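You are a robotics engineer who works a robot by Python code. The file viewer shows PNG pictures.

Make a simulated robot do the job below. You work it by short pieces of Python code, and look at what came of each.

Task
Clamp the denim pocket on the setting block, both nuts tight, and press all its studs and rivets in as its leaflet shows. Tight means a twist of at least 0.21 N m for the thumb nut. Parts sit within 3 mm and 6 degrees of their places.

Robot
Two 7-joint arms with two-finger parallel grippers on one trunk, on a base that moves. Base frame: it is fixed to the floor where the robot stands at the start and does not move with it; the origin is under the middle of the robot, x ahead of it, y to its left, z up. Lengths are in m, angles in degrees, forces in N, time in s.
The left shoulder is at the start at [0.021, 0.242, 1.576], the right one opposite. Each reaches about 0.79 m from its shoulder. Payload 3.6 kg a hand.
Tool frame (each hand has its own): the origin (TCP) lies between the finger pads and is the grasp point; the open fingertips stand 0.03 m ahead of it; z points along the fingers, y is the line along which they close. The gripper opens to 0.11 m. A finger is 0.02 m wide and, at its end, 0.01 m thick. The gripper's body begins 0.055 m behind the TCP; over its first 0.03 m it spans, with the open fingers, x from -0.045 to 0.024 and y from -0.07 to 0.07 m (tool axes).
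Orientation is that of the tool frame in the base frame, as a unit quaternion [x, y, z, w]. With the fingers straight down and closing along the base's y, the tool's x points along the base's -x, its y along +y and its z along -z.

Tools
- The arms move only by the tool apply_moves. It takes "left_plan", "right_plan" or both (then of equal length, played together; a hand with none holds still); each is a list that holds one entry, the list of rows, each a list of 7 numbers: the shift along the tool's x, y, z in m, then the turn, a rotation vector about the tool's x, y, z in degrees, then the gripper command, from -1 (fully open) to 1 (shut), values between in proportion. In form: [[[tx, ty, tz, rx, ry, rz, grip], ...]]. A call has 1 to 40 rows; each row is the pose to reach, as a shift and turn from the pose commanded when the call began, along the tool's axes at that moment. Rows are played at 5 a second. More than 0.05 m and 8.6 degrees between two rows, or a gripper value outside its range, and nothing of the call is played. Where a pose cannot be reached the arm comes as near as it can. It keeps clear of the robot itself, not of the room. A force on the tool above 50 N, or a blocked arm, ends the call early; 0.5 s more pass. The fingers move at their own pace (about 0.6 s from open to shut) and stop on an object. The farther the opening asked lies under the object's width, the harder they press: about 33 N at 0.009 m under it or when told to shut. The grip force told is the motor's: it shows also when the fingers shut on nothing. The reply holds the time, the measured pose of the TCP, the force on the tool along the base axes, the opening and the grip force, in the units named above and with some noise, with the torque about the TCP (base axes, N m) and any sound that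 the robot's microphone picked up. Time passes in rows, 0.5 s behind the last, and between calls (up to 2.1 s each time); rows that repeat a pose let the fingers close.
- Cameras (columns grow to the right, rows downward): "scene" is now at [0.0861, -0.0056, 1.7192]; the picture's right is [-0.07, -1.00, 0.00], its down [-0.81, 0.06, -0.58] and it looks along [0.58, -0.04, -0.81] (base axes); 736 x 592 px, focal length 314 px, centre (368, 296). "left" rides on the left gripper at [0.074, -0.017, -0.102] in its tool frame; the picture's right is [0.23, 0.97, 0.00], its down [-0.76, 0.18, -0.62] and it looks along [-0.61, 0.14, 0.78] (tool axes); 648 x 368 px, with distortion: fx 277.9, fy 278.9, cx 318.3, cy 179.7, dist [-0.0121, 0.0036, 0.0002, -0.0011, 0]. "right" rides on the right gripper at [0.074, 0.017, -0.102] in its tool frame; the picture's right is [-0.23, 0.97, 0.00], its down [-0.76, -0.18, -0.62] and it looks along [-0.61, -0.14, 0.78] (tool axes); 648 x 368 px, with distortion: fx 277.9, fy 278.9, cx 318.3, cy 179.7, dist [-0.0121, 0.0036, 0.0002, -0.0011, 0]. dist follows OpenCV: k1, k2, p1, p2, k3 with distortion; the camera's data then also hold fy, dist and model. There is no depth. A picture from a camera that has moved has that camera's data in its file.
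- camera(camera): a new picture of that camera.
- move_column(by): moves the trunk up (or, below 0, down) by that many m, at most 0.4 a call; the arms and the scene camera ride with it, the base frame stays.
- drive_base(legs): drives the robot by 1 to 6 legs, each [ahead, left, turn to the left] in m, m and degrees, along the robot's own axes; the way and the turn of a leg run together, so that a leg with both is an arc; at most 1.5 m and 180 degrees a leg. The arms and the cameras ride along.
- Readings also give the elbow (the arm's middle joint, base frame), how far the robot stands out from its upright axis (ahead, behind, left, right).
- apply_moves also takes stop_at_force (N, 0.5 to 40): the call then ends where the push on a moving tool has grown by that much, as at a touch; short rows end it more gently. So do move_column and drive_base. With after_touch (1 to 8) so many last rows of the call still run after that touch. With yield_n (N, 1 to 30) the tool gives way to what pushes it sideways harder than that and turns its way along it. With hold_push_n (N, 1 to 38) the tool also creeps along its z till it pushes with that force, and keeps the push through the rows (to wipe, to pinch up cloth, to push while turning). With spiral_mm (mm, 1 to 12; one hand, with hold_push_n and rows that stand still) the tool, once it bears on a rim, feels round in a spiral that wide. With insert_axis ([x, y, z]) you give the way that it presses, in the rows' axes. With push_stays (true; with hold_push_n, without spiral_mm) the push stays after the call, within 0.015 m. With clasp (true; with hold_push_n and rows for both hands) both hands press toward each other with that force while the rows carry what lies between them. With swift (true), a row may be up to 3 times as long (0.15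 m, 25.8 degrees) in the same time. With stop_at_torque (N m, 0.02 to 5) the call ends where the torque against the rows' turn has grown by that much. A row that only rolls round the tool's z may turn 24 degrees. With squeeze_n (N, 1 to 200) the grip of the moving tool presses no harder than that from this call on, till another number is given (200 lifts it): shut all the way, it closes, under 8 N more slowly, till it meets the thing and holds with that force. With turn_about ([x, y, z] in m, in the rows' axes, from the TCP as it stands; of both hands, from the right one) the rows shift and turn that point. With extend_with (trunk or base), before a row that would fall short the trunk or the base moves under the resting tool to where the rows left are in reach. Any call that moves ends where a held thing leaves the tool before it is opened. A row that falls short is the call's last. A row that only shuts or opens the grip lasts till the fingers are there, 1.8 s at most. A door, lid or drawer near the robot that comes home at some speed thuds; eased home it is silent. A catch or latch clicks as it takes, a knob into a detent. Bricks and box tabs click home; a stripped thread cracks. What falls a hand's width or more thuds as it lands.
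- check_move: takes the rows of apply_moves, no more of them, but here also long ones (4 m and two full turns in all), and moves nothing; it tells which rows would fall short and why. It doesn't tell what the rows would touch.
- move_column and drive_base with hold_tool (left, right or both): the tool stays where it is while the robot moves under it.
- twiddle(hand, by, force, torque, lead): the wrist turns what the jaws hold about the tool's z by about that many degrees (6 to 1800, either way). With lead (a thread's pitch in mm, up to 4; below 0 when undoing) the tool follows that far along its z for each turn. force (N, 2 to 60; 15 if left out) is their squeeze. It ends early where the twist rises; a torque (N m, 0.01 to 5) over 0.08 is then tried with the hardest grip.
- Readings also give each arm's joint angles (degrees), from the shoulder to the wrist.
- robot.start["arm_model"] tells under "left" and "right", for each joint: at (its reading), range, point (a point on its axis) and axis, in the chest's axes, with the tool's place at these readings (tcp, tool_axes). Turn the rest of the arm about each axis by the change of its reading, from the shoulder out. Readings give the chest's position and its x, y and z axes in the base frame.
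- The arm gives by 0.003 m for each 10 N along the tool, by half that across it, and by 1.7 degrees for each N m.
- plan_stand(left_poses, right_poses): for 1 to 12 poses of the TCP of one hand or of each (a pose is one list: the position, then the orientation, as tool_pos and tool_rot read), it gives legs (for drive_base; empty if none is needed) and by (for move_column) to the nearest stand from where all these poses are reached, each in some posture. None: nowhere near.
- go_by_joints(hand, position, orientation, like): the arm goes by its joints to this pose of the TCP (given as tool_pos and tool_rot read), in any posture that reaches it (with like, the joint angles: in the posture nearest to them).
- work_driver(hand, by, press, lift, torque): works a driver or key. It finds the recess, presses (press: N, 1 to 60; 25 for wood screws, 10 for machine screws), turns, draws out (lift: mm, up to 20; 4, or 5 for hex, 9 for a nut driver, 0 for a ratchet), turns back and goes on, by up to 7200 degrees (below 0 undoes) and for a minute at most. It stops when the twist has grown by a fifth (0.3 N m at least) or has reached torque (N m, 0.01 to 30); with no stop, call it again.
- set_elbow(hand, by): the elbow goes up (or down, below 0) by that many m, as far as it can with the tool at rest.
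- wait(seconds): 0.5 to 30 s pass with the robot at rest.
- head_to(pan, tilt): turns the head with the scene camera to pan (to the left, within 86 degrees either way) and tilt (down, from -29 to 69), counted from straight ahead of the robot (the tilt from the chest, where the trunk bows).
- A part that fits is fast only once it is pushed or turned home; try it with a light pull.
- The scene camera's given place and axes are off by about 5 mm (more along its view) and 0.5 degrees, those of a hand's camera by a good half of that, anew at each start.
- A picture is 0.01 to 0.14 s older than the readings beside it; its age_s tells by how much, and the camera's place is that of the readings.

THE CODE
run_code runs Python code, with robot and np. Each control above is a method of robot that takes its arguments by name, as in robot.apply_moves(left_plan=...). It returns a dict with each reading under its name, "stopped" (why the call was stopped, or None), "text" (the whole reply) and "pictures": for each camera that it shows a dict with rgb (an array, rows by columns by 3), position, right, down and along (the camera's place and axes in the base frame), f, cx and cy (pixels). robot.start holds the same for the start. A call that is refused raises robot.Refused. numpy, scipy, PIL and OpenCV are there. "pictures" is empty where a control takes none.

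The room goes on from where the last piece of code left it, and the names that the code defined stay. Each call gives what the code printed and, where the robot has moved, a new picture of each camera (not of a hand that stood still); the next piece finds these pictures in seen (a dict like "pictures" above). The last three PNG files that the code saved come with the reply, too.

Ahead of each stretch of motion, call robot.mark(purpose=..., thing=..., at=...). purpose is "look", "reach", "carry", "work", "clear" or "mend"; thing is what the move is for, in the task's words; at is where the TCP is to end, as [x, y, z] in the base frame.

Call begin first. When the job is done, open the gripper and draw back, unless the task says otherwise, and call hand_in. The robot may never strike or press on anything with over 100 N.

Request:
begin()

```text
The code runs in /workdir/runs/start0.
clock: 0.0
left_tool_pos: [0.348, 0.0043, 1.1496]
left_tool_rot: [-0.001, 1.0, 0.001, 0.0]
left_contact_force: [-0.7, -0.2, -0.1]
left_ft_torque: [-0.06, -0.03, -0.02]
left_finger_gap: 0.1101
left_finger_force: 0.1
left_joint angles: [71.2, 9.0, -111.7, 89.3, -132.3, 78.4, -114.0]
left_elbow: [0.3131, 0.2633, 1.4628]
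right_tool_pos: [0.3771, -0.2883, 1.1255]
right_tool_rot: [0.0, 1.0, 0.0, 0.0]
right_contact_force: [-0.7, -0.2, 0.6]
right_ft_torque: [-0.01, 0.0, -0.01]
right_finger_gap: 0.1103
right_finger_force: 0.0
right_joint angles: [9.8, -6.7, 15.2, 96.6, 38.5, -131.1, 31.4]
right_elbow: [0.0981, -0.2126, 1.2739]
trunk travel left (down, up): [-0.689, 0.074]
robot x, y, heading: [-0.0032, -0.003, 0.1]
stands out: [0.434, 0.295, 0.33, 0.358]
chest position: [0.0018, -0.0014, 1.5756]
chest axes: [[1.0, 0.0, -0.0018], [0.0, 1.0, 0.0001], [0.0018, -0.0001, 1.0]]
head pan, tilt: [-4.2, 54.2]
at 0 s; pictures: scene, right, left
```

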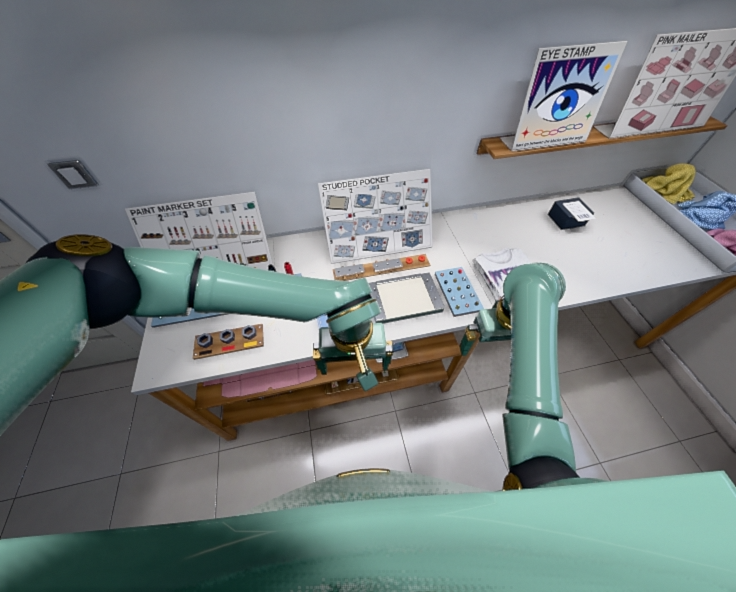

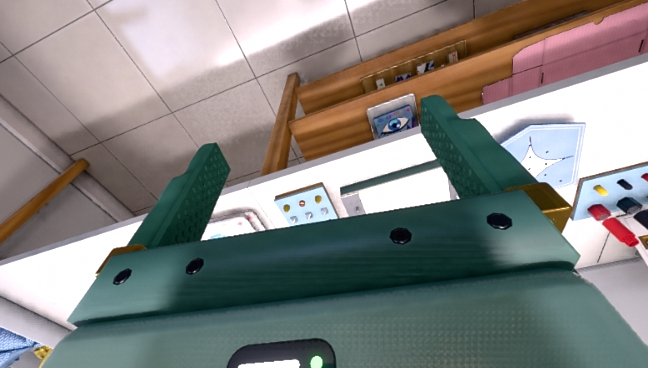

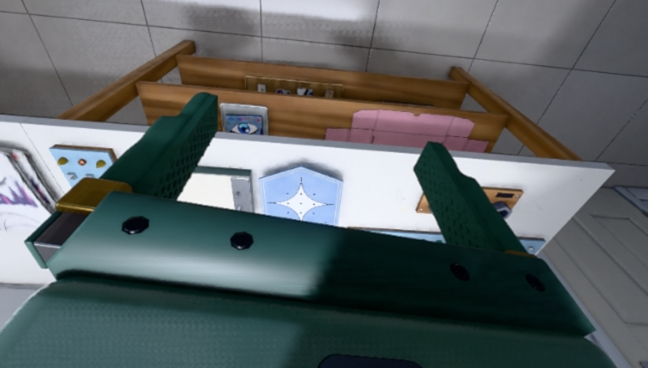

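```python
from PIL import Image
import cv2, json
print(robot.start.keys())
for k,v in robot.start.items():
    if k not in ('pictures','text'): print(k, v)
P=robot.start['pictures']
for k,p in P.items():
    print(k,{a:b for a,b in p.items() if a!='rgb'})
def crop(rgb,x0,y0,x1,y1,s,name):
    im=Image.fromarray(np.asarray(rgb).astype(np.uint8)).crop((x0,y0,x1,y1))
    im=im.resize((int((x1-x0)*s),int((y1-y0)*s)),Image.LANCZOS); im.save(name)
crop(P['scene']['rgb'],300,160,500,330,6,'a.png')
```

```text
dict_keys(['stopped', 'text', 'clock', 'left_tool_pos', 'left_tool_rot', 'left_contact_force', 'left_ft_torque', 'left_finger_gap', 'left_finger_force', 'left_joint angles', 'left_elbow', 'right_tool_pos', 'right_tool_rot', 'right_contact_force', 'right_ft_torque', 'right_finger_gap', 'right_finger_force', 'right_joint angles', 'right_elbow', 'trunk travel left (down, up)', 'robot x, y, heading', 'stands out', 'chest position', 'chest axes', 'head pan, tilt', 'pictures', 'arm_model'])
stopped None
clock 0.0
left_tool_pos [0.348, 0.0043, 1.1496]
left_tool_rot [-0.001, 1.0, 0.001, 0.0]
left_contact_force [-0.7, -0.2, -0.1]
left_ft_torque [-0.06, -0.03, -0.02]
left_finger_gap 0.1101
left_finger_force 0.1
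left_joint angles [71.2, 9.0, -111.7, 89.3, -132.3, 78.4, -114.0]
left_elbow [0.3131, 0.2633, 1.4628]
right_tool_pos [0.3771, -0.2883, 1.1255]
right_tool_rot [0.0, 1.0, 0.0, 0.0]
right_contact_force [-0.7, -0.2, 0.6]
right_ft_torque [-0.01, 0.0, -0.01]
right_finger_gap 0.1103
right_finger_force 0.0
right_joint angles [9.8, -6.7, 15.2, 96.6, 38.5, -131.1, 31.4]
right_elbow [0.0981, -0.2126, 1.2739]
trunk travel left (down, up) [-0.689, 0.074]
robot x, y, heading [-0.0032, -0.003, 0.1]
stands out [0.434, 0.295, 0.33, 0.358]
chest position [0.0018, -0.0014, 1.5756]
chest axes [[1.0, 0.0, -0.0018], [0.0, 1.0, 0.0001], [0.0018, -0.0001, 1.0]]
head pan, tilt [-4.2, 54.2]
arm_model {'left': {'at': [71.16, 9.05, -111.72, 89.32, -132.35, 78.42, -113.97], 'range': [[-66.0, 170.0], [-23.0, 147.0], [-147.0, 147.0], [2.0, 144.0], [-164.0, 164.0], [-164.0, 164.0], [-172.0, 172.0]], 'point': [[0.0194, 0.1738, 0.0002], [0.0194, 0.2418, 0.0002], [0.1069, 0.2565, -0.0296], [0.3116, 0.2641, -0.1108], [0.3416, 0.1846, -0.1569], [0.3475, 0.0053, -0.2354], [0.3476, 0.0054, -0.2904]], 'axis': [[0.0, -1.0, 0.0001], [0.3227, 0.0001, 0.9465], [-0.9347, -0.1573, 0.3187], [-0.3549, 0.3654, -0.8605], [-0.03, 0.9155, 0.4011], [0.79, 0.3524, 0.5017], [-0.0017, -0.0005, 1.0]], 'slides': [False, False, False, False, False, False, False], 'tcp': [0.3478, 0.0054, -0.4254], 'tool_axes': [[-1.0, -0.001, -0.0017], [-0.001, 1.0, 0.0005], [0.0017, 0.0005, -1.0]]}, 'right': {'at': [9.76, -6.75, 15.17, 96.57, 38.51, -131.11, 31.45], 'range': [[-66.0, 170.0], [-23.0, 147.0], [-147.0, 147.0], [2.0, 144.0], [-164.0, 164.0], [-164.0, 164.0], [-172.0, 172.0]], 'point': [[0.0194, -0.1736, 0.0003], [0.0194, -0.2416, 0.0003], [0.0352, -0.2306, -0.0913], [0.1, -0.2125, -0.3012], [0.1938, -0.235, -0.3065], [0.3761, -0.2882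, -0.2586], [0.3762, -0.2882, -0.3136]], 'axis': [[0.0, -1.0, 0.0001], [-0.9855, 0.0, -0.1698], [0.1686, 0.1175, -0.9787], [-0.2386, -0.9585, -0.1562], [0.9308, -0.2715, 0.2447], [0.4532, -0.7384, -0.4994], [0.0019, 0.0001, -1.0]], 'slides': [False, False, False, False, False, False, False], 'tcp': [0.3765, -0.2882, -0.4486], 'tool_axes': [[-1.0, -0.0006, -0.0019], [-0.0006, 1.0, 0.0001], [0.0019, 0.0001, -1.0]]}}
scene {'position': array([ 0.0861, -0.0056,  1.7192]), 'right': array([-0.0727, -0.9974,  0.    ]), 'down': array([-0.8093,  0.0591, -0.5844]), 'along': array([ 0.5828, -0.0425, -0.8115]), 'f': 314.4, 'cx': 368.0, 'cy': 296.0, 'age_s': 0.102}
right {'position': array([ 0.304 , -0.2704,  1.2298]), 'right': array([2.276e-01, 9.738e-01, 4.000e-04]), 'down': array([ 0.7609, -0.178 ,  0.6241]), 'along': array([ 0.6077, -0.1417, -0.7814]), 'f': 277.9, 'cx': 318.3, 'cy': 179.7, 'fy': 278.9, 'dist': array([-0.0121,  0.0036,  0.0002, -0.0011,  0.    ]), 'model': 'radial', 'age_s': 0.127}
left {'position': array([ 0.2743, -0.0109,  1.2515]), 'right': array([-2.290e-01,  9.734e-01,  9.000e-04]), 'down': array([0.7616, 0.1786, 0.623 ]), 'along': array([ 0.6062,  0.1433, -0.7822]), 'f': 277.9, 'cx': 318.3, 'cy': 179.7, 'fy': 278.9, 'dist': array([-0.0121,  0.0036,  0.0002, -0.0011,  0.    ]), 'model': 'radial', 'age_s': 0.12}
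at 0 s; pictures: a.png
```

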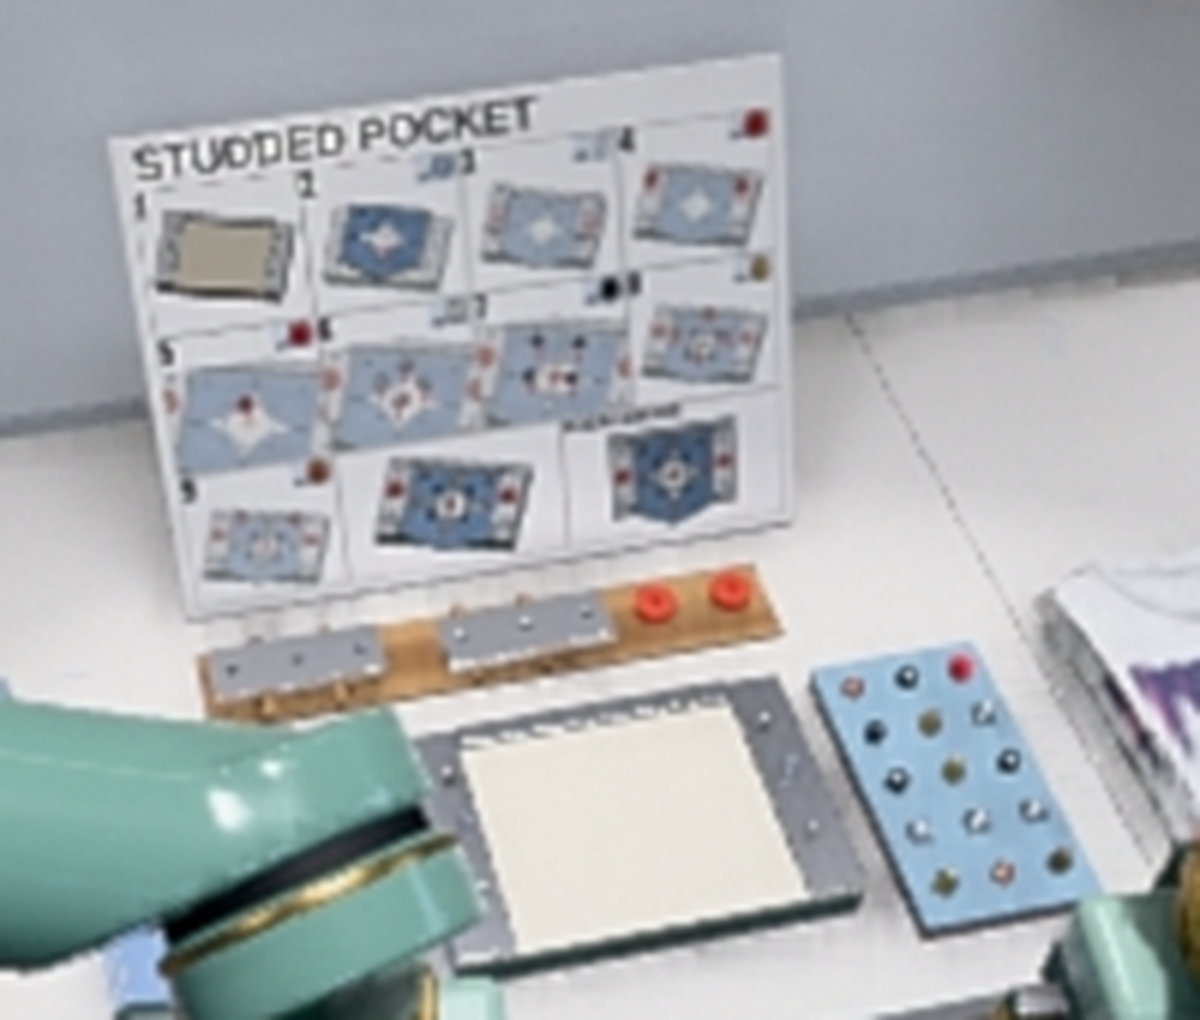

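```python
from scipy.spatial.transform import Rotation as Rot
def ray(p,u,v):
    if 'dist' in p:
        K=np.array([[p['f'],0,p['cx']],[0,p['fy'],p['cy']],[0,0,1.]])
        q=cv2.undistortPoints(np.array([[[u,v]]],float),K,np.array(p['dist']))[0,0]
    else:
        q=[(u-p['cx'])/p['f'],(v-p['cy'])/p['f']]
    d=np.array(p['along'])+q[0]*np.array(p['right'])+q[1]*np.array(p['down'])
    return np.array(p['position']),d/np.linalg.norm(d)
def onz(p,u,v,z):
    o,d=ray(p,u,v); return o+d*(z-o[2])/d[2]
def proj(p,X):
    X=np.atleast_2d(np.array(X,float))-np.array(p['position'])
    c=np.stack([X@p['right'],X@p['down'],X@p['along']],1)
    if 'dist' in p:
        K=np.array([[p['f'],0,p['cx']],[0,p['fy'],p['cy']],[0,0,1.]])
        return cv2.projectPoints(c,np.zeros(3),np.zeros(3),K,np.array(p['dist']))[0][:,0].squeeze()
    return np.stack([p['cx']+p['f']*c[:,0]/c[:,2],p['cy']+p['f']*c[:,1]/c[:,2]],1).squeeze()
def tri(obs):
    A=np.zeros((3,3));b=np.zeros(3);R=[]
    for p,u,v in obs:
        o,d=ray(p,u,v);M=np.eye(3)-np.outer(d,d);A+=M;b+=M@o;R.append((o,M))
    X=np.linalg.solve(A,b)
    return X,[float(np.linalg.norm(M@(X-o))) for o,M in R]
np.set_printoptions(precision=4,suppress=True,linewidth=150)
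crop(P['left']['rgb'],20,120,380,240,4,'a.png')
crop(P['right']['rgb'],250,100,620,240,4,'b.png')
crop(P['scene']['rgb'],100,150,560,450,3,'c.png')
print(tri([(P['scene'],131.5,392),(P['left'],614,168)]))
```

```text
(array([0.4637, 0.6895, 0.7726]), [0.004040587646283493, 0.004040587646283642])
at 0 s; pictures: a.png, b.png, c.png
```

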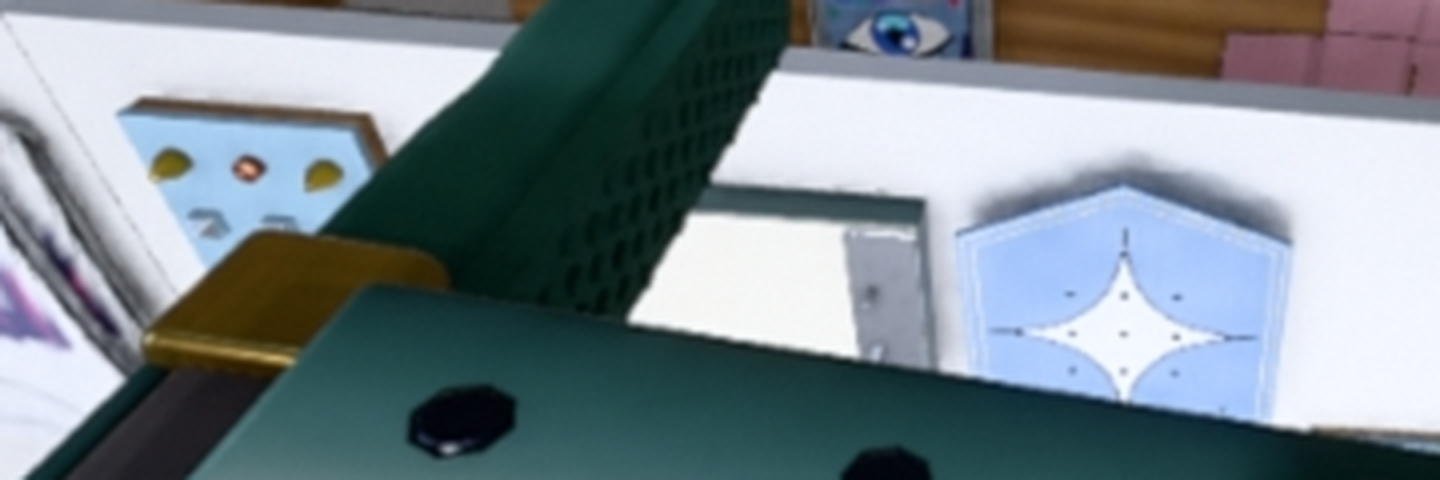

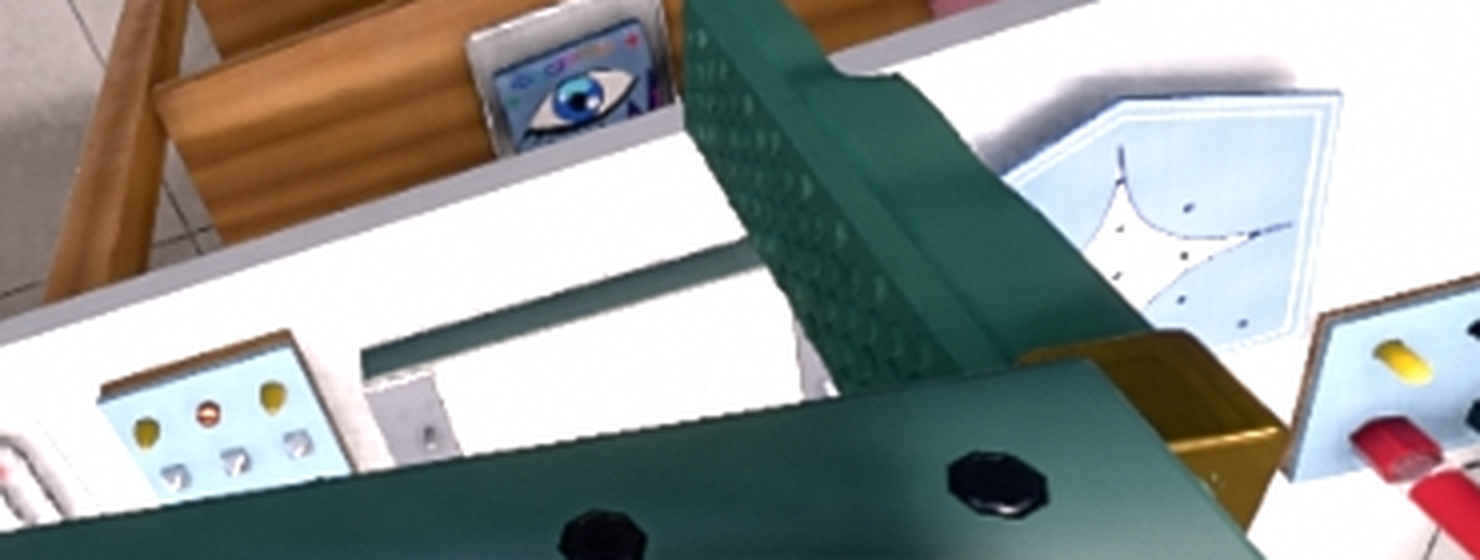

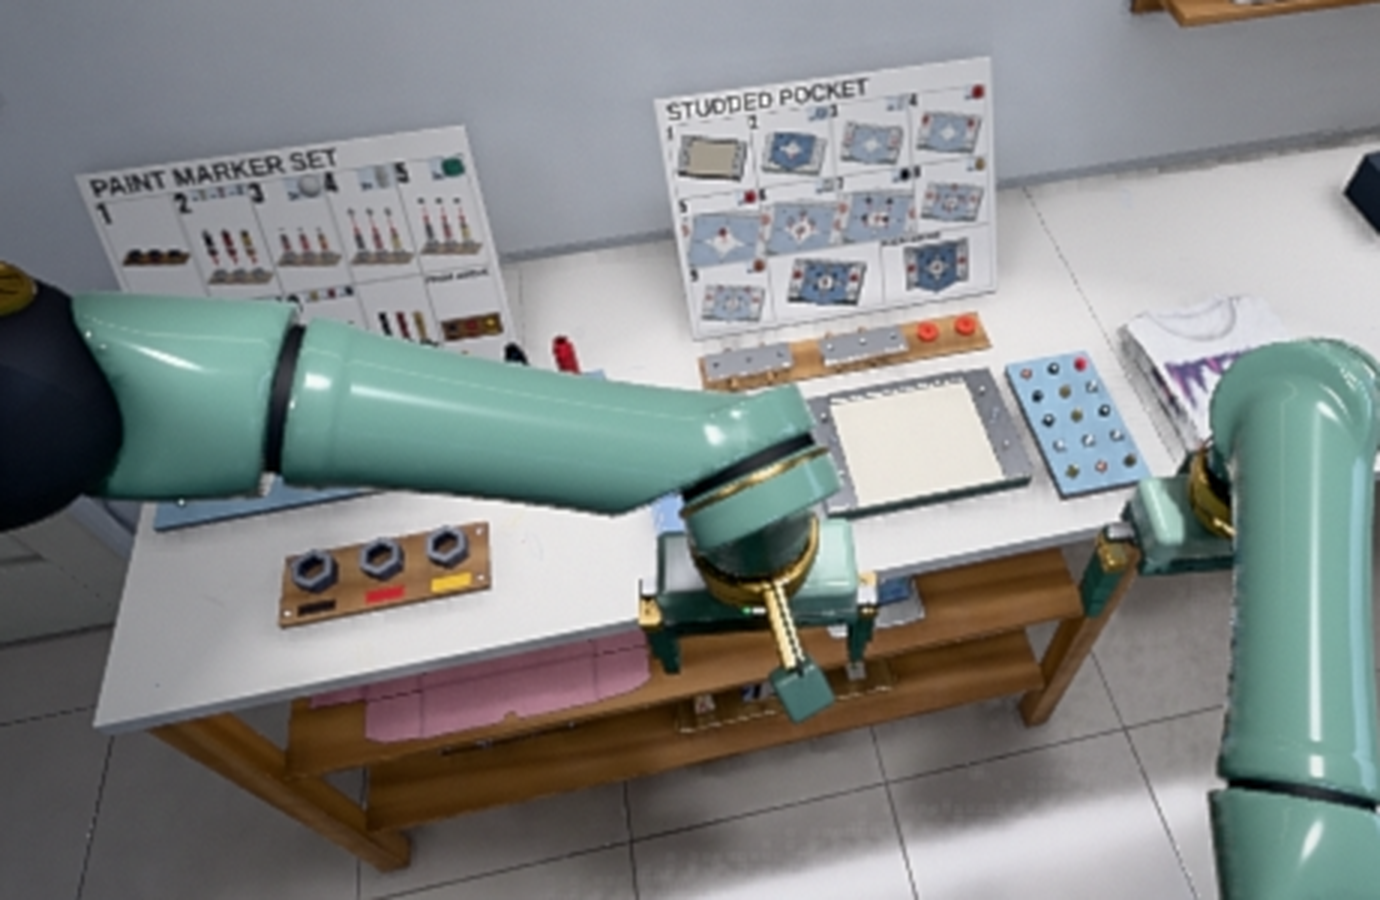

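```python
S,L,R_=P['scene'],P['left'],P['right']
print('copper',tri([(S,467,305.5),(R_,302,203.3),(L,82.2,162.2)]))
print('pocket tip',tri([(R_,250+1118/4,100+97/4),(L,20+1126/4,120+186/4)]))
print('pocket corner',tri([(R_,250+1341/4,100+92/4),(L,20+1292/4,120+243/4)]))
print('block near right top',tri([(R_,250+363/4,100+385/4),(S,300+862/6,160+893/6)]))
z=0.775
for n,(u,v) in dict(leafBL=(331.5,263),leafBR=(432,247.5),stripL=(333,270),stripR=(430,263),blockFR=(429.5,273),blockNR=(443.5,309),blockNL=(376,321),trayFL=(435,271.5),trayFR=(462,267),trayNL=(454,316),trayNR=(483,310),tableNL=(131.5,392),tableN2=(400,341),wall=(441,212),wall2=(275,236)).items():
    print(n,onz(S,u,v,z))
```

```text
copper (array([ 0.683 , -0.3946,  0.8044]), [0.0061839685853459095, 0.00417423106489977, 0.0037498291101490584])
pocket tip (array([0.5994, 0.0313, 0.8021]), [0.0014442751744573566, 0.001444275174457295])
pocket corner (array([0.6154, 0.1219, 0.8042]), [0.0026867927473654186, 0.0026867927473655188])
block near right top (array([ 0.6533, -0.3058,  0.8365]), [0.0051729286460393655, 0.005172928646039486])
leafBL [0.9372 0.0788 0.775 ]
leafBR [ 0.993  -0.3389  0.775 ]
stripL [0.9    0.0731 0.775 ]
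stripR [ 0.9085 -0.3145  0.775 ]
blockFR [ 0.8572 -0.3027  0.775 ]
blockNR [ 0.6871 -0.3215  0.775 ]
blockNL [ 0.6546 -0.0751  0.775 ]
trayFL [ 0.8632 -0.3257  0.775 ]
trayFR [ 0.8784 -0.437   0.775 ]
trayNL [ 0.6551 -0.3522  0.775 ]
trayNR [ 0.6725 -0.4618  0.775 ]
tableNL [0.4584 0.6867 0.775 ]
tableN2 [ 0.5709 -0.1486  0.775 ]
wall [ 1.213  -0.4232  0.775 ]
wall2 [1.1096 0.3198 0.775 ]
at 0 s; pictures: none, as the robot has not moved
```

```python
def qdown(yaw,tilt=0):
    # tool straight down, yaw about base z (deg); tilt>0 leans fingers forward
    return (Rot.from_euler('z',yaw,degrees=True)*Rot.from_euler('y',-tilt,degrees=True)*Rot.from_quat([0,1,0,0])).as_quat().tolist()
z=0.80
for n,(u,v) in dict(bar1=(349,270),bar2=(388,264),nut1=(409,260.5),nut2=(421.5,258.5),blockC=(405,297),trayC=(459,289),trayFR=(460,271),trayNR=(476.5,303)).items():
    print(n,onz(S,u,v,z+0.01))
y=7.7
Lp=[[0.66,0.04,0.81]+qdown(y),[0.73,-0.19,0.82]+qdown(y),[0.865,0.01,0.81]+qdown(y)]
Rp=[[0.73,-0.19,0.82]+qdown(y),[0.88,-0.13,0.81]+qdown(y),[0.895,-0.27,0.81]+qdown(y),[0.83,-0.41,0.81]+qdown(y),[0.67,-0.42,0.81]+qdown(y)]
print(robot.plan_stand(left_poses=Lp,right_poses=Rp))
print(robot.plan_stand(right_poses=Rp))
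```

```text
bar1 [0.8654 0.0098 0.81  ]
bar2 [ 0.8847 -0.141   0.81  ]
nut1 [ 0.8967 -0.2242  0.81  ]
nut2 [ 0.9036 -0.2744  0.81  ]
blockC [ 0.7251 -0.1841  0.81  ]
trayC [ 0.7463 -0.3842  0.81  ]
trayFR [ 0.8299 -0.4086  0.81  ]
trayNR [ 0.6812 -0.4306  0.81  ]
{'stopped': None, 'text': 'legs: [[0.3, -0.075, 0.0]]\nby: -0.5', 'legs': [[0.3, -0.075, 0.0]], 'by': -0.5, 'pictures': {}}
{'stopped': None, 'text': 'legs: [[0.3, 0.0, 0.0]]\nby: -0.5', 'legs': [[0.3, 0.0, 0.0]], 'by': -0.5, 'pictures': {}}
at 0 s; pictures: scene
```

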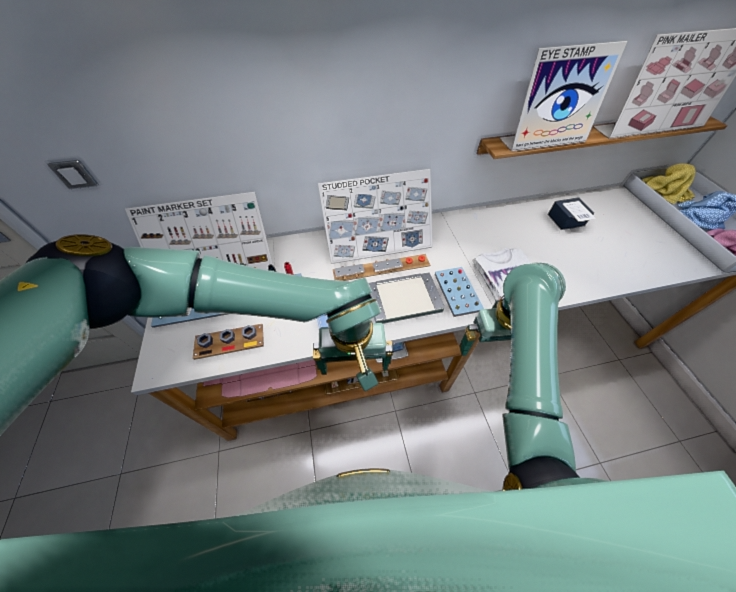

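```python
print('leg L floor',onz(S,232,440,0),'leg R floor',onz(S,444,391,0), 'leg R2',onz(S,640,347,0))
for z in (0.2,0.3,0.4): print('base front',z,onz(S,365,470,z))
crop(S['rgb'],140,300,520,520,3.5,'a.png')
print(tri([(L,137,83),(R_,289,122)]))
print(tri([(L,177,55),(R_,297,86)]))
print(tri([(S,461,353),(R_,289,122),(L,137,83)]))
a=onz(S,131.5,390,0.79);b=onz(S,400,339.5,0.79);c=onz(S,700,280,0.79);print(a,b,c,np.degrees(np.arctan2(b[0]-a[0],a[1]-b[1])),np.degrees(np.arctan2(c[0]-a[0],a[1]-c[1])))
```

```text
leg L floor [0.4741 0.6571 0.    ] leg R floor [ 0.6441 -0.468   0.    ] leg R2 [ 0.8233 -1.7049  0.    ]
base front 0.2 [ 0.2676 -0.006   0.2   ]
base front 0.3 [ 0.2557 -0.0059  0.3   ]
base front 0.4 [ 0.2437 -0.0059  0.4   ]
(array([ 0.6556, -0.442 ,  0.4766]), [0.000814124296486153, 0.0008141242964861431])
(array([ 0.6418, -0.4286,  0.2273]), [0.00015801424174726557, 0.0001580142417474267])
(array([ 0.6529, -0.4441,  0.4766]), [0.006703819695632929, 0.003994305913454233, 0.002829271875181602])
[0.4588 0.6779 0.79  ] [ 0.5687 -0.147   0.79  ] [ 0.7365 -1.3116  0.79  ] 7.588994565188907 7.9483156334117995
at 0 s; pictures: a.png
```

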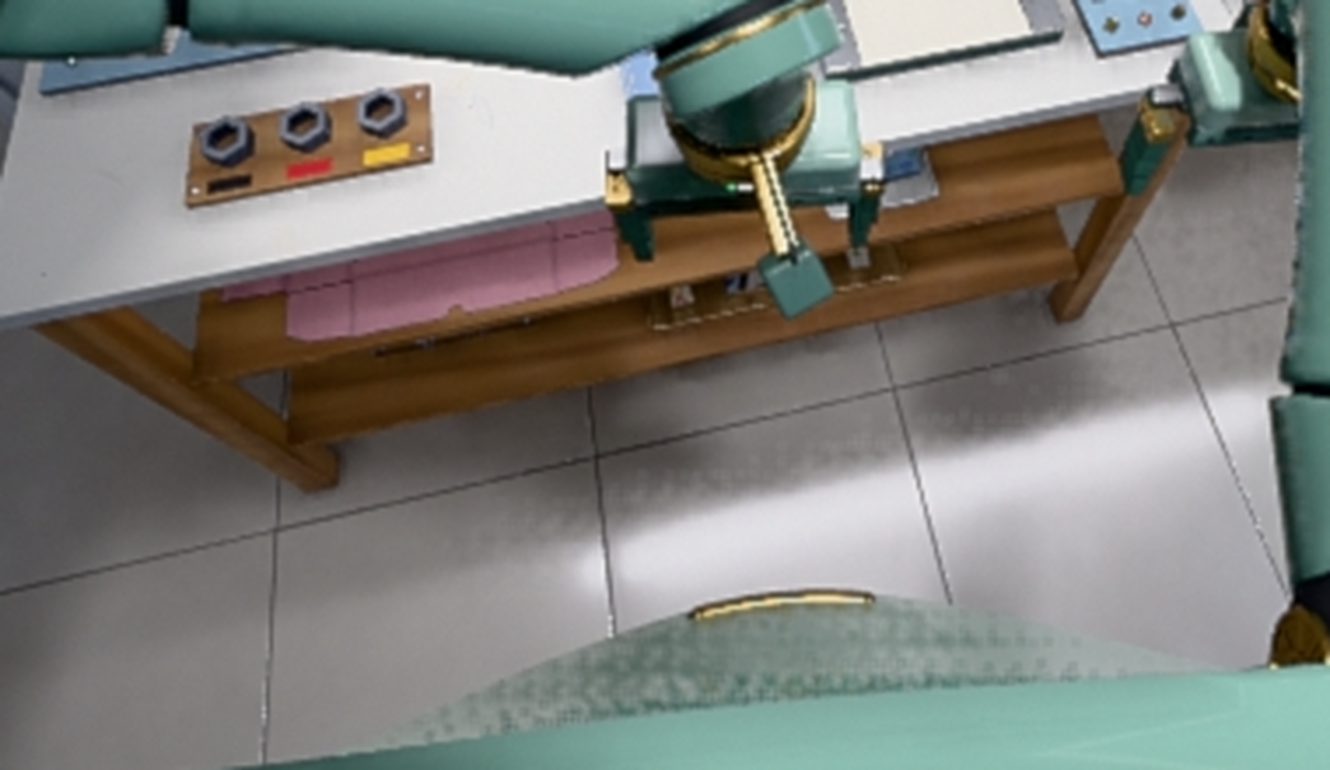

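```python
robot.mark(purpose="reach",thing="stand at the setting block",at=[0.62,-0.33,1.12])
r=robot.move_column(by=-0.36,hold_tool='both')
print(r['text'])
```

```text
clock: 0.5
left_tool_pos: [0.348, 0.0044, 1.1496]
left_tool_rot: [-0.001, 1.0, 0.001, 0.0]
left_contact_force: [0.5, 0.3, -0.1]
left_ft_torque: [0.05, 0.02, 0.02]
left_finger_gap: 0.1101
left_finger_force: 0.1
left_joint angles: [71.2, 9.1, -111.7, 89.3, -132.3, 78.4, -114.0]
left_elbow: [0.3131, 0.2633, 1.4628]
right_tool_pos: [0.3771, -0.2883, 1.1255]
right_tool_rot: [0.0, 1.0, 0.0, 0.0]
right_contact_force: [0.3, 0.1, 0.1]
right_ft_torque: [-0.01, 0.01, -0.03]
right_finger_gap: 0.1103
right_finger_force: 0.0
right_joint angles: [9.8, -6.8, 15.2, 96.6, 38.5, -131.1, 31.4]
right_elbow: [0.0981, -0.2126, 1.2739]
right hand out of reach, approached as far as the arm can: row 1
trunk travel left (down, up): [-0.688, 0.075]
robot x, y, heading: [-0.0032, -0.003, 0.1]
stands out: [0.434, 0.295, 0.331, 0.358]
chest position: [0.0018, -0.0014, 1.5756]
chest axes: [[1.0, 0.0, -0.0018], [0.0, 1.0, 0.0001], [0.0018, -0.0001, 1.0]]
head pan, tilt: [-4.2, 54.2]
at 1 s; pictures: scene
```

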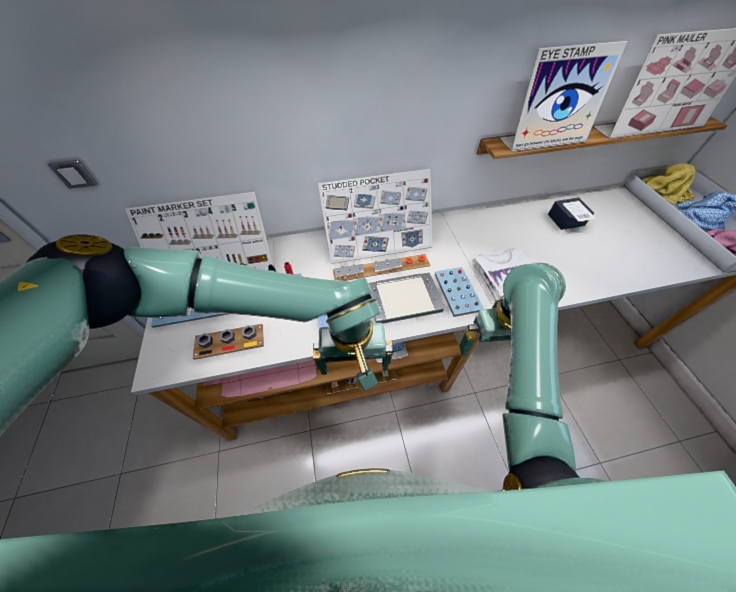

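```python
from scipy.optimize import least_squares
AM=robot.start['arm_model']
def fk(h,q):
    m=AM[h];Rm=np.eye(3);t=np.zeros(3);pts=[]
    for i in range(7):
        a=np.array(m['axis'][i]);a=a/np.linalg.norm(a);p=np.array(m['point'][i])
        pts.append(Rm@p+t)
        Ri=Rot.from_rotvec(a*np.radians(q[i]-m['at'][i])).as_matrix()
        t=t+Rm@(p-Ri@p);Rm=Rm@Ri
    return Rm@np.array(m['tcp'])+t, Rm@np.array(m['tool_axes']).T, np.array(pts)
for h in('left','right'):
    print(fk(h,robot.start[h+'_joint angles'])[:2])
def ik(h,p,Rm,q0,w=1e-4):
    lo,hi=np.array(AM[h]['range']).T
    def f(q):
        a,b,_=fk(h,q)
        return np.r_[a-p,0.2*Rot.from_matrix(b@Rm.T).as_rotvec(),w*np.radians(q-q0)]
    s=least_squares(f,np.clip(q0,lo+3.1,hi-3.1),bounds=(lo+3,hi-3),max_nfev=60)
    return s.x,np.linalg.norm(s.fun[:6])
D=Rot.from_quat([0,1,0,0]).as_matrix()
q=np.array(robot.start['right_joint angles'])
for dz in np.arange(0,0.41,0.05):
    q,e=ik('right',np.array([0.3765,-0.288,-0.4486+dz]),D,q); print(round(dz,2),q.round(0),round(e,4),fk('right',q)[2][3])
print(robot.check_move(right_plan=[[[0,0,-0.05,0,0,0,-1],[0,0,-0.15,0,0,0,-1],[0,0,-0.3,0,0,0,-1]]])['text'])
print(robot.check_move(left_plan=[[[0,0,-0.05,0,0,0,-1],[0,0,-0.15,0,0,0,-1],[0,0,-0.3,0,0,0,-1]]])['text'])
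```

```text
(array([ 0.3479,  0.0049, -0.425 ]), array([[-1.    , -0.0002,  0.0019],
       [-0.0002,  1.    , -0.0003],
       [-0.0019, -0.0003, -1.    ]]))
(array([ 0.3768, -0.2888, -0.4482]), array([[-1.    , -0.0006,  0.0031],
       [-0.0006,  1.    , -0.0009],
       [-0.0031, -0.0009, -1.    ]]))
0.0 [  10.   -7.   15.   96.   39. -131.   32.] 0.0 [ 0.1002 -0.2127 -0.3012]
0.05 [  13.   -9.   16.  104.   48. -149.   42.] 0.0 [ 0.1143 -0.2017 -0.2958]
0.1 [  21.  -20.   26.  110.   42. -161.   37.] 0.0005 [ 0.1487 -0.147  -0.2691]
0.15 [  21.  -20.   23.  115.   39. -161.   36.] 0.0301 [ 0.1533 -0.1457 -0.2664]
0.2 [  23.  -20.   21.  119.   36. -161.   35.] 0.058 [ 0.1625 -0.1446 -0.2611]
0.25 [  27.  -20.   19.  121.   31. -161.   32.] 0.0839 [ 0.1789 -0.1437 -0.2511]
0.3 [  34.  -20.   19.  121.   24. -161.   27.] 0.1074 [ 0.2066 -0.1436 -0.2313]
0.35 [  96.  -20.   82.   91.  -27. -161.   -1.] 0.1087 [ 0.3205 -0.1621  0.0355]
0.4 [ 108.  -20.   88.   86.  -37. -161.    4.] 0.1047 [ 0.3083 -0.1623  0.0925]
every row is in reach
every row is in reach
at 1 s; pictures: scene
```

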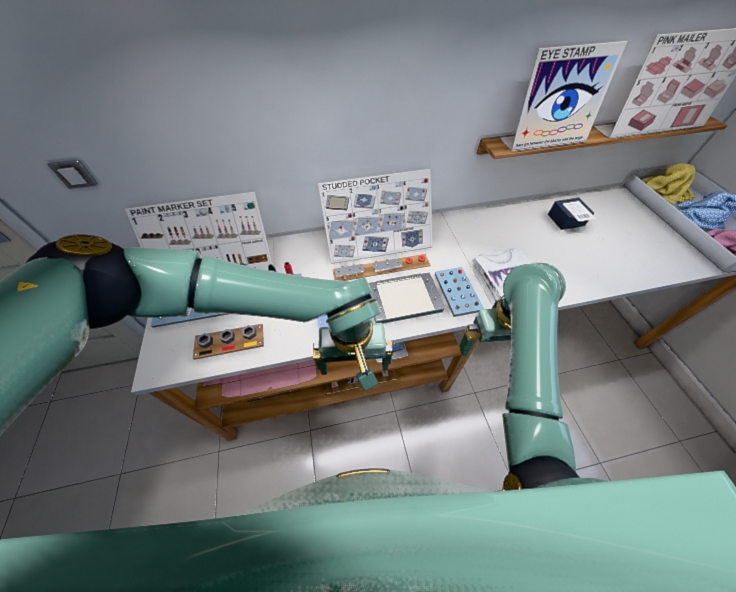

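```python
ST={'r':r}
GR={'left':-1.0,'right':-1.0}
def pose(h):
    r=ST['r'];return np.array(r[h+'_tool_pos'],float),Rot.from_quat(r[h+'_tool_rot'])
def RD(yaw,tilt=0): return Rot.from_quat(qdown(yaw,tilt))
def g_of(w): return float(np.clip(1-2*w/0.11,-1,1))
def rel(h,p,Rr,g,base=None):
    p0,R0=base if base is not None else pose(h)
    return list(map(float,np.r_[R0.inv().apply(np.array(p)-p0),np.degrees((R0.inv()*Rr).as_rotvec()),g]))
def path(h,wps,n=None,v=0.03,w=6.5,blend=0.3,base=None,g0=None):
    """wps: list of (pos,Rot or None,grip or None); corners rounded; eased ends"""
    p0,R0=base if base is not None else pose(h)
    g=GR[h] if g0 is None else g0
    Ps=[p0];Rs=[R0];Gs=[g]
    for p,Rr,gg in wps:
        Ps.append(np.array(p,float));Rs.append(Rr if Rr is not None else Rs[-1]);Gs.append(gg if gg is not None else Gs[-1])
    seg=[max(np.linalg.norm(Ps[i+1]-Ps[i])/v,np.degrees((Rs[i].inv()*Rs[i+1]).magnitude())/w,0.3) for i in range(len(wps))]
    T=np.r_[0,np.cumsum(seg)]
    if n is None: n=int(min(40,max(2,np.ceil(T[-1]*1.25+0.5))))
    V=np.array([np.r_[Ps[i],(R0.inv()*Rs[i]).as_rotvec(),Gs[i]] for i in range(len(Ps))])
    def at(t):
        lin=lambda t:np.array([np.interp(t,T,V[:,k]) for k in range(7)])
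        for i in range(1,len(T)-1):
            b=blend*min(seg[i-1],seg[i])
            if b>0 and abs(t-T[i])<b:
                s=(t-T[i]+b)/(2*b);return (1-s)**2*lin(T[i]-b)+2*s*(1-s)*V[i]+s*s*lin(T[i]+b)
        return lin(t)
    rows=[];a=0.2
    for k in range(1,n+1):
        s=k/n
        e=(s*s/(2*a) if s<a else (s-a/2 if s<1-a else 1-a-(1-s)**2/(2*a)))/(1-a)
        x=at(e*T[-1])
        rows.append(list(map(float,np.r_[R0.inv().apply(x[:3]-p0),np.degrees(x[3:6]),np.clip(x[6],-1,1)])))
    return rows
def brief(r,hs=('left','right')):
    print('t',r.get('clock'),'stopped:',r['stopped'])
    for h in hs:
        Rr=Rot.from_quat(r[h+'_tool_rot']);e=(Rr*Rot.from_quat([0,1,0,0]).inv()).as_euler('ZYX',degrees=True)
        print(' ',h,r[h+'_tool_pos'],'ypr',e.round(1),'F',r[h+'_contact_force'],'T',r[h+'_ft_torque'],'gap',r[h+'_finger_gap'],r[h+'_finger_force'],'q',r[h+'_joint angles'],'el',r[h+'_elbow'])
    known=('clock','left_','right_','trunk travel','robot x','stands out','chest','head pan','at ')
    for l in r['text'].split('\n'):
        if not l.startswith(known): print('  !',l)
def play(left=None,right=None,quiet=False,**kw):
    a={}
    if left is not None and right is not None:
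        n=max(len(left),len(right));left=left+[left[-1]]*(n-len(left));right=right+[right[-1]]*(n-len(right))
    if left is not None:a['left_plan']=[left]
    if right is not None:a['right_plan']=[right]
    r=robot.apply_moves(**a,**kw);ST['r']=r
    if left is not None:GR['left']=left[-1][6]
    if right is not None:GR['right']=right[-1][6]
    if not quiet: brief(r,[h for h,x in(('left',left),('right',right)) if x is not None])
    return r
def chk(left=None,right=None):
    a={}
    if left is not None:a['left_plan']=[left]
    if right is not None:a['right_plan']=[right]
    return robot.check_move(**a)['text']
def did(r,hs=('left','right')):
    ST['r']=r;brief(r,hs)
    print('  base',r['robot x, y, heading'],'chest',r['chest position'],r['chest axes'][0],'out',r['stands out'],'head',r['head pan, tilt'],'trunk',r['trunk travel left (down, up)'])
    return r
Lr=path('left',[([0.37,0.25,1.45],RD(0),None)],n=14)
Rr_=path('right',[([0.44,-0.26,1.47],RD(20,30),None)],n=14)
print(chk(Lr,Rr_))
```

```text
every row is in reach
at 1 s; pictures: scene
```

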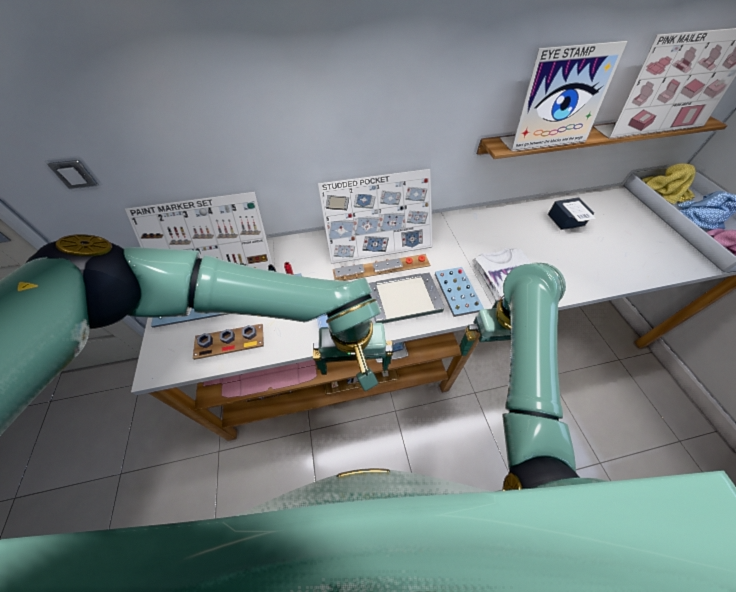

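```python
robot.mark(purpose="reach",thing="stand at the setting block",at=[0.76,-0.34,1.02])
play(Lr,Rr_)
r=did(robot.move_column(by=-0.4))
```

```text
t 5.0 stopped: None
  left [0.37, 0.2526, 1.4499] ypr [0.  0.1 0.1] F [0.5, 0.5, 0.1] T [0.03, -0.05, 0.01] gap 0.1101 0.0 q [116.1, 56.4, -108.5, 119.0, -108.7, 104.4, -153.0] el [0.2009, 0.4864, 1.6496]
  right [0.441, -0.2598, 1.4716] ypr [ 19.7 -29.8   0.2] F [-0.2, 0.3, 0.9] T [0.0, 0.01, 0.01] gap 0.1103 0.1 q [51.6, 49.6, -28.0, 122.5, 111.7, -128.6, 75.8] el [0.2044, -0.4737, 1.461]
  ! left joints allow a turn about the tool's z of: [20.0, -360.0]
  ! right joints allow a turn about the tool's z of: [100.0, -260.0]
t 10.6 stopped: None
  left [0.3707, 0.2521, 1.0495] ypr [ 0.1 -0.   0.1] F [-0.5, 0.3, 0.6] T [-0.02, -0.02, 0.01] gap 0.1101 0.1 q [114.2, 63.3, -93.0, 131.2, -115.8, 114.5, -149.7] el [0.2367, 0.5063, 1.2146]
  right [0.4414, -0.2601, 1.0692] ypr [ 19.8 -29.8   0.1] F [0.4, 0.0, -0.3] T [0.01, 0.0, 0.0] gap 0.1103 0.0 q [76.2, 68.7, -50.2, 134.6, 109.8, -104.8, 74.8] el [0.2072, -0.5242, 1.1394]
  base [-0.0032, -0.003, 0.1] chest [0.057, -0.0006, 1.1781] [0.9876, 0.0, -0.1568] out [0.484, 0.295, 0.569, 0.596] head [-4.2, 54.2] trunk [-0.288, 0.475]
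at 11 s; pictures: scene, right, left
```

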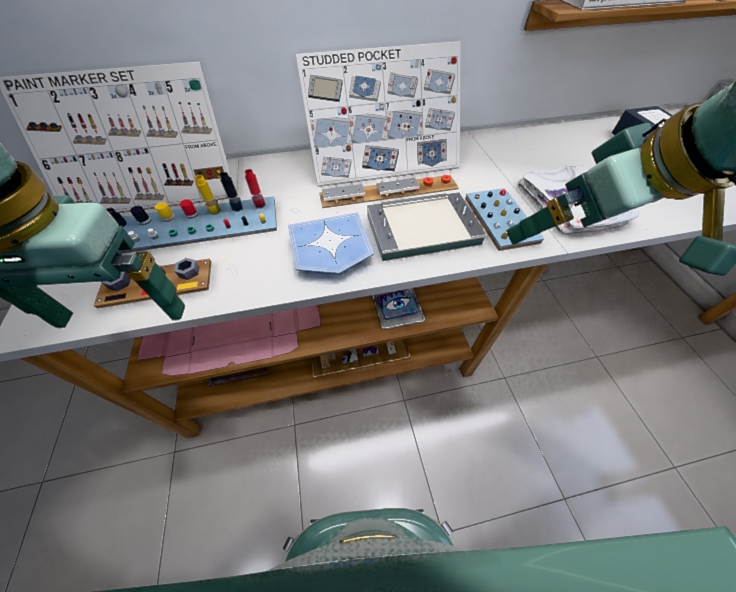

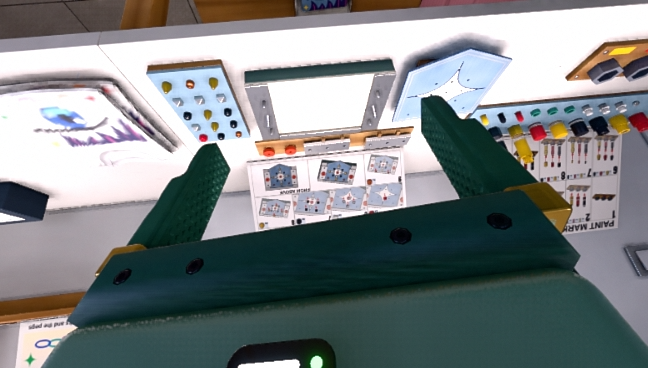

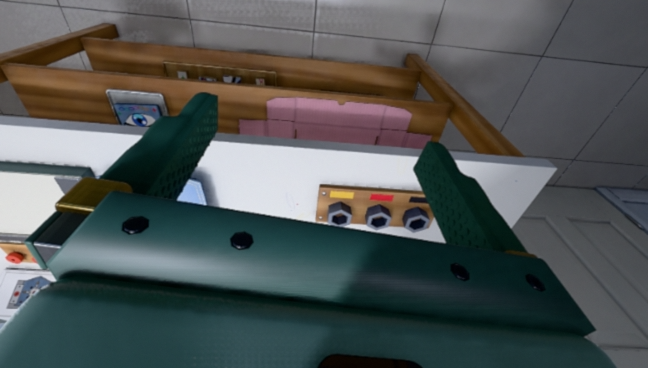

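```python
S2=seen['scene'];R2=seen['right'];L2=seen['left']
print({a:b for a,b in S2.items() if a!='rgb'})
for z in (0.1,0.2,0.3,0.5): print('base front',z,onz(S2,370,508,z),onz(S2,286,545,z),onz(S2,452,528,z))
crop(S2['rgb'],270,30,560,290,4.5,'a.png')
crop(R2['rgb'],130,30,520,240,3.6,'b.png')
crop(S2['rgb'],260,490,480,592,4,'c.png')
print('copper',tri([(S,467,305.5),(S2,519,233.5),(R2,190,84)]))
print('nut2',tri([(S,421.5,258.5),(S2,446,179),(R2,268,152)]))
print('table corner',tri([(S,131.5,390),(L,614,168),(L2,558,167)]))
```

```text
{'position': array([ 0.1582, -0.0055,  1.3181]), 'right': array([-0.0727, -0.9974,  0.    ]), 'down': array([-0.8096,  0.059 , -0.5841]), 'along': array([ 0.5825, -0.0425, -0.8117]), 'f': 314.4, 'cx': 368.0, 'cy': 296.0, 'age_s': 0.13}
base front 0.1 [ 0.1947 -0.0147  0.1   ] [0.1202 0.2472 0.1   ] [ 0.1245 -0.2657  0.1   ]
base front 0.2 [ 0.1917 -0.0139  0.2   ] [0.1233 0.2265 0.2   ] [ 0.1273 -0.2443  0.2   ]
base front 0.3 [ 0.1887 -0.0132  0.3   ] [0.1265 0.2057 0.3   ] [ 0.1301 -0.223   0.3   ]
base front 0.5 [ 0.1827 -0.0116  0.5   ] [0.1327 0.1642 0.5   ] [ 0.1356 -0.1802  0.5   ]
copper (array([ 0.6657, -0.3878,  0.8215]), [0.0018277003062376804, 0.0013694414172517736, 0.001327367954803676])
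nut2 (array([ 0.9121, -0.2777,  0.8017]), [0.0010354043503136882, 0.0011910990284086575, 0.0022128206470507328])
table corner (array([0.4676, 0.6895, 0.7749]), [0.0026559719045347106, 0.000855645671779001, 0.003182276367133214])
at 11 s; pictures: a.png, b.png, c.png
```

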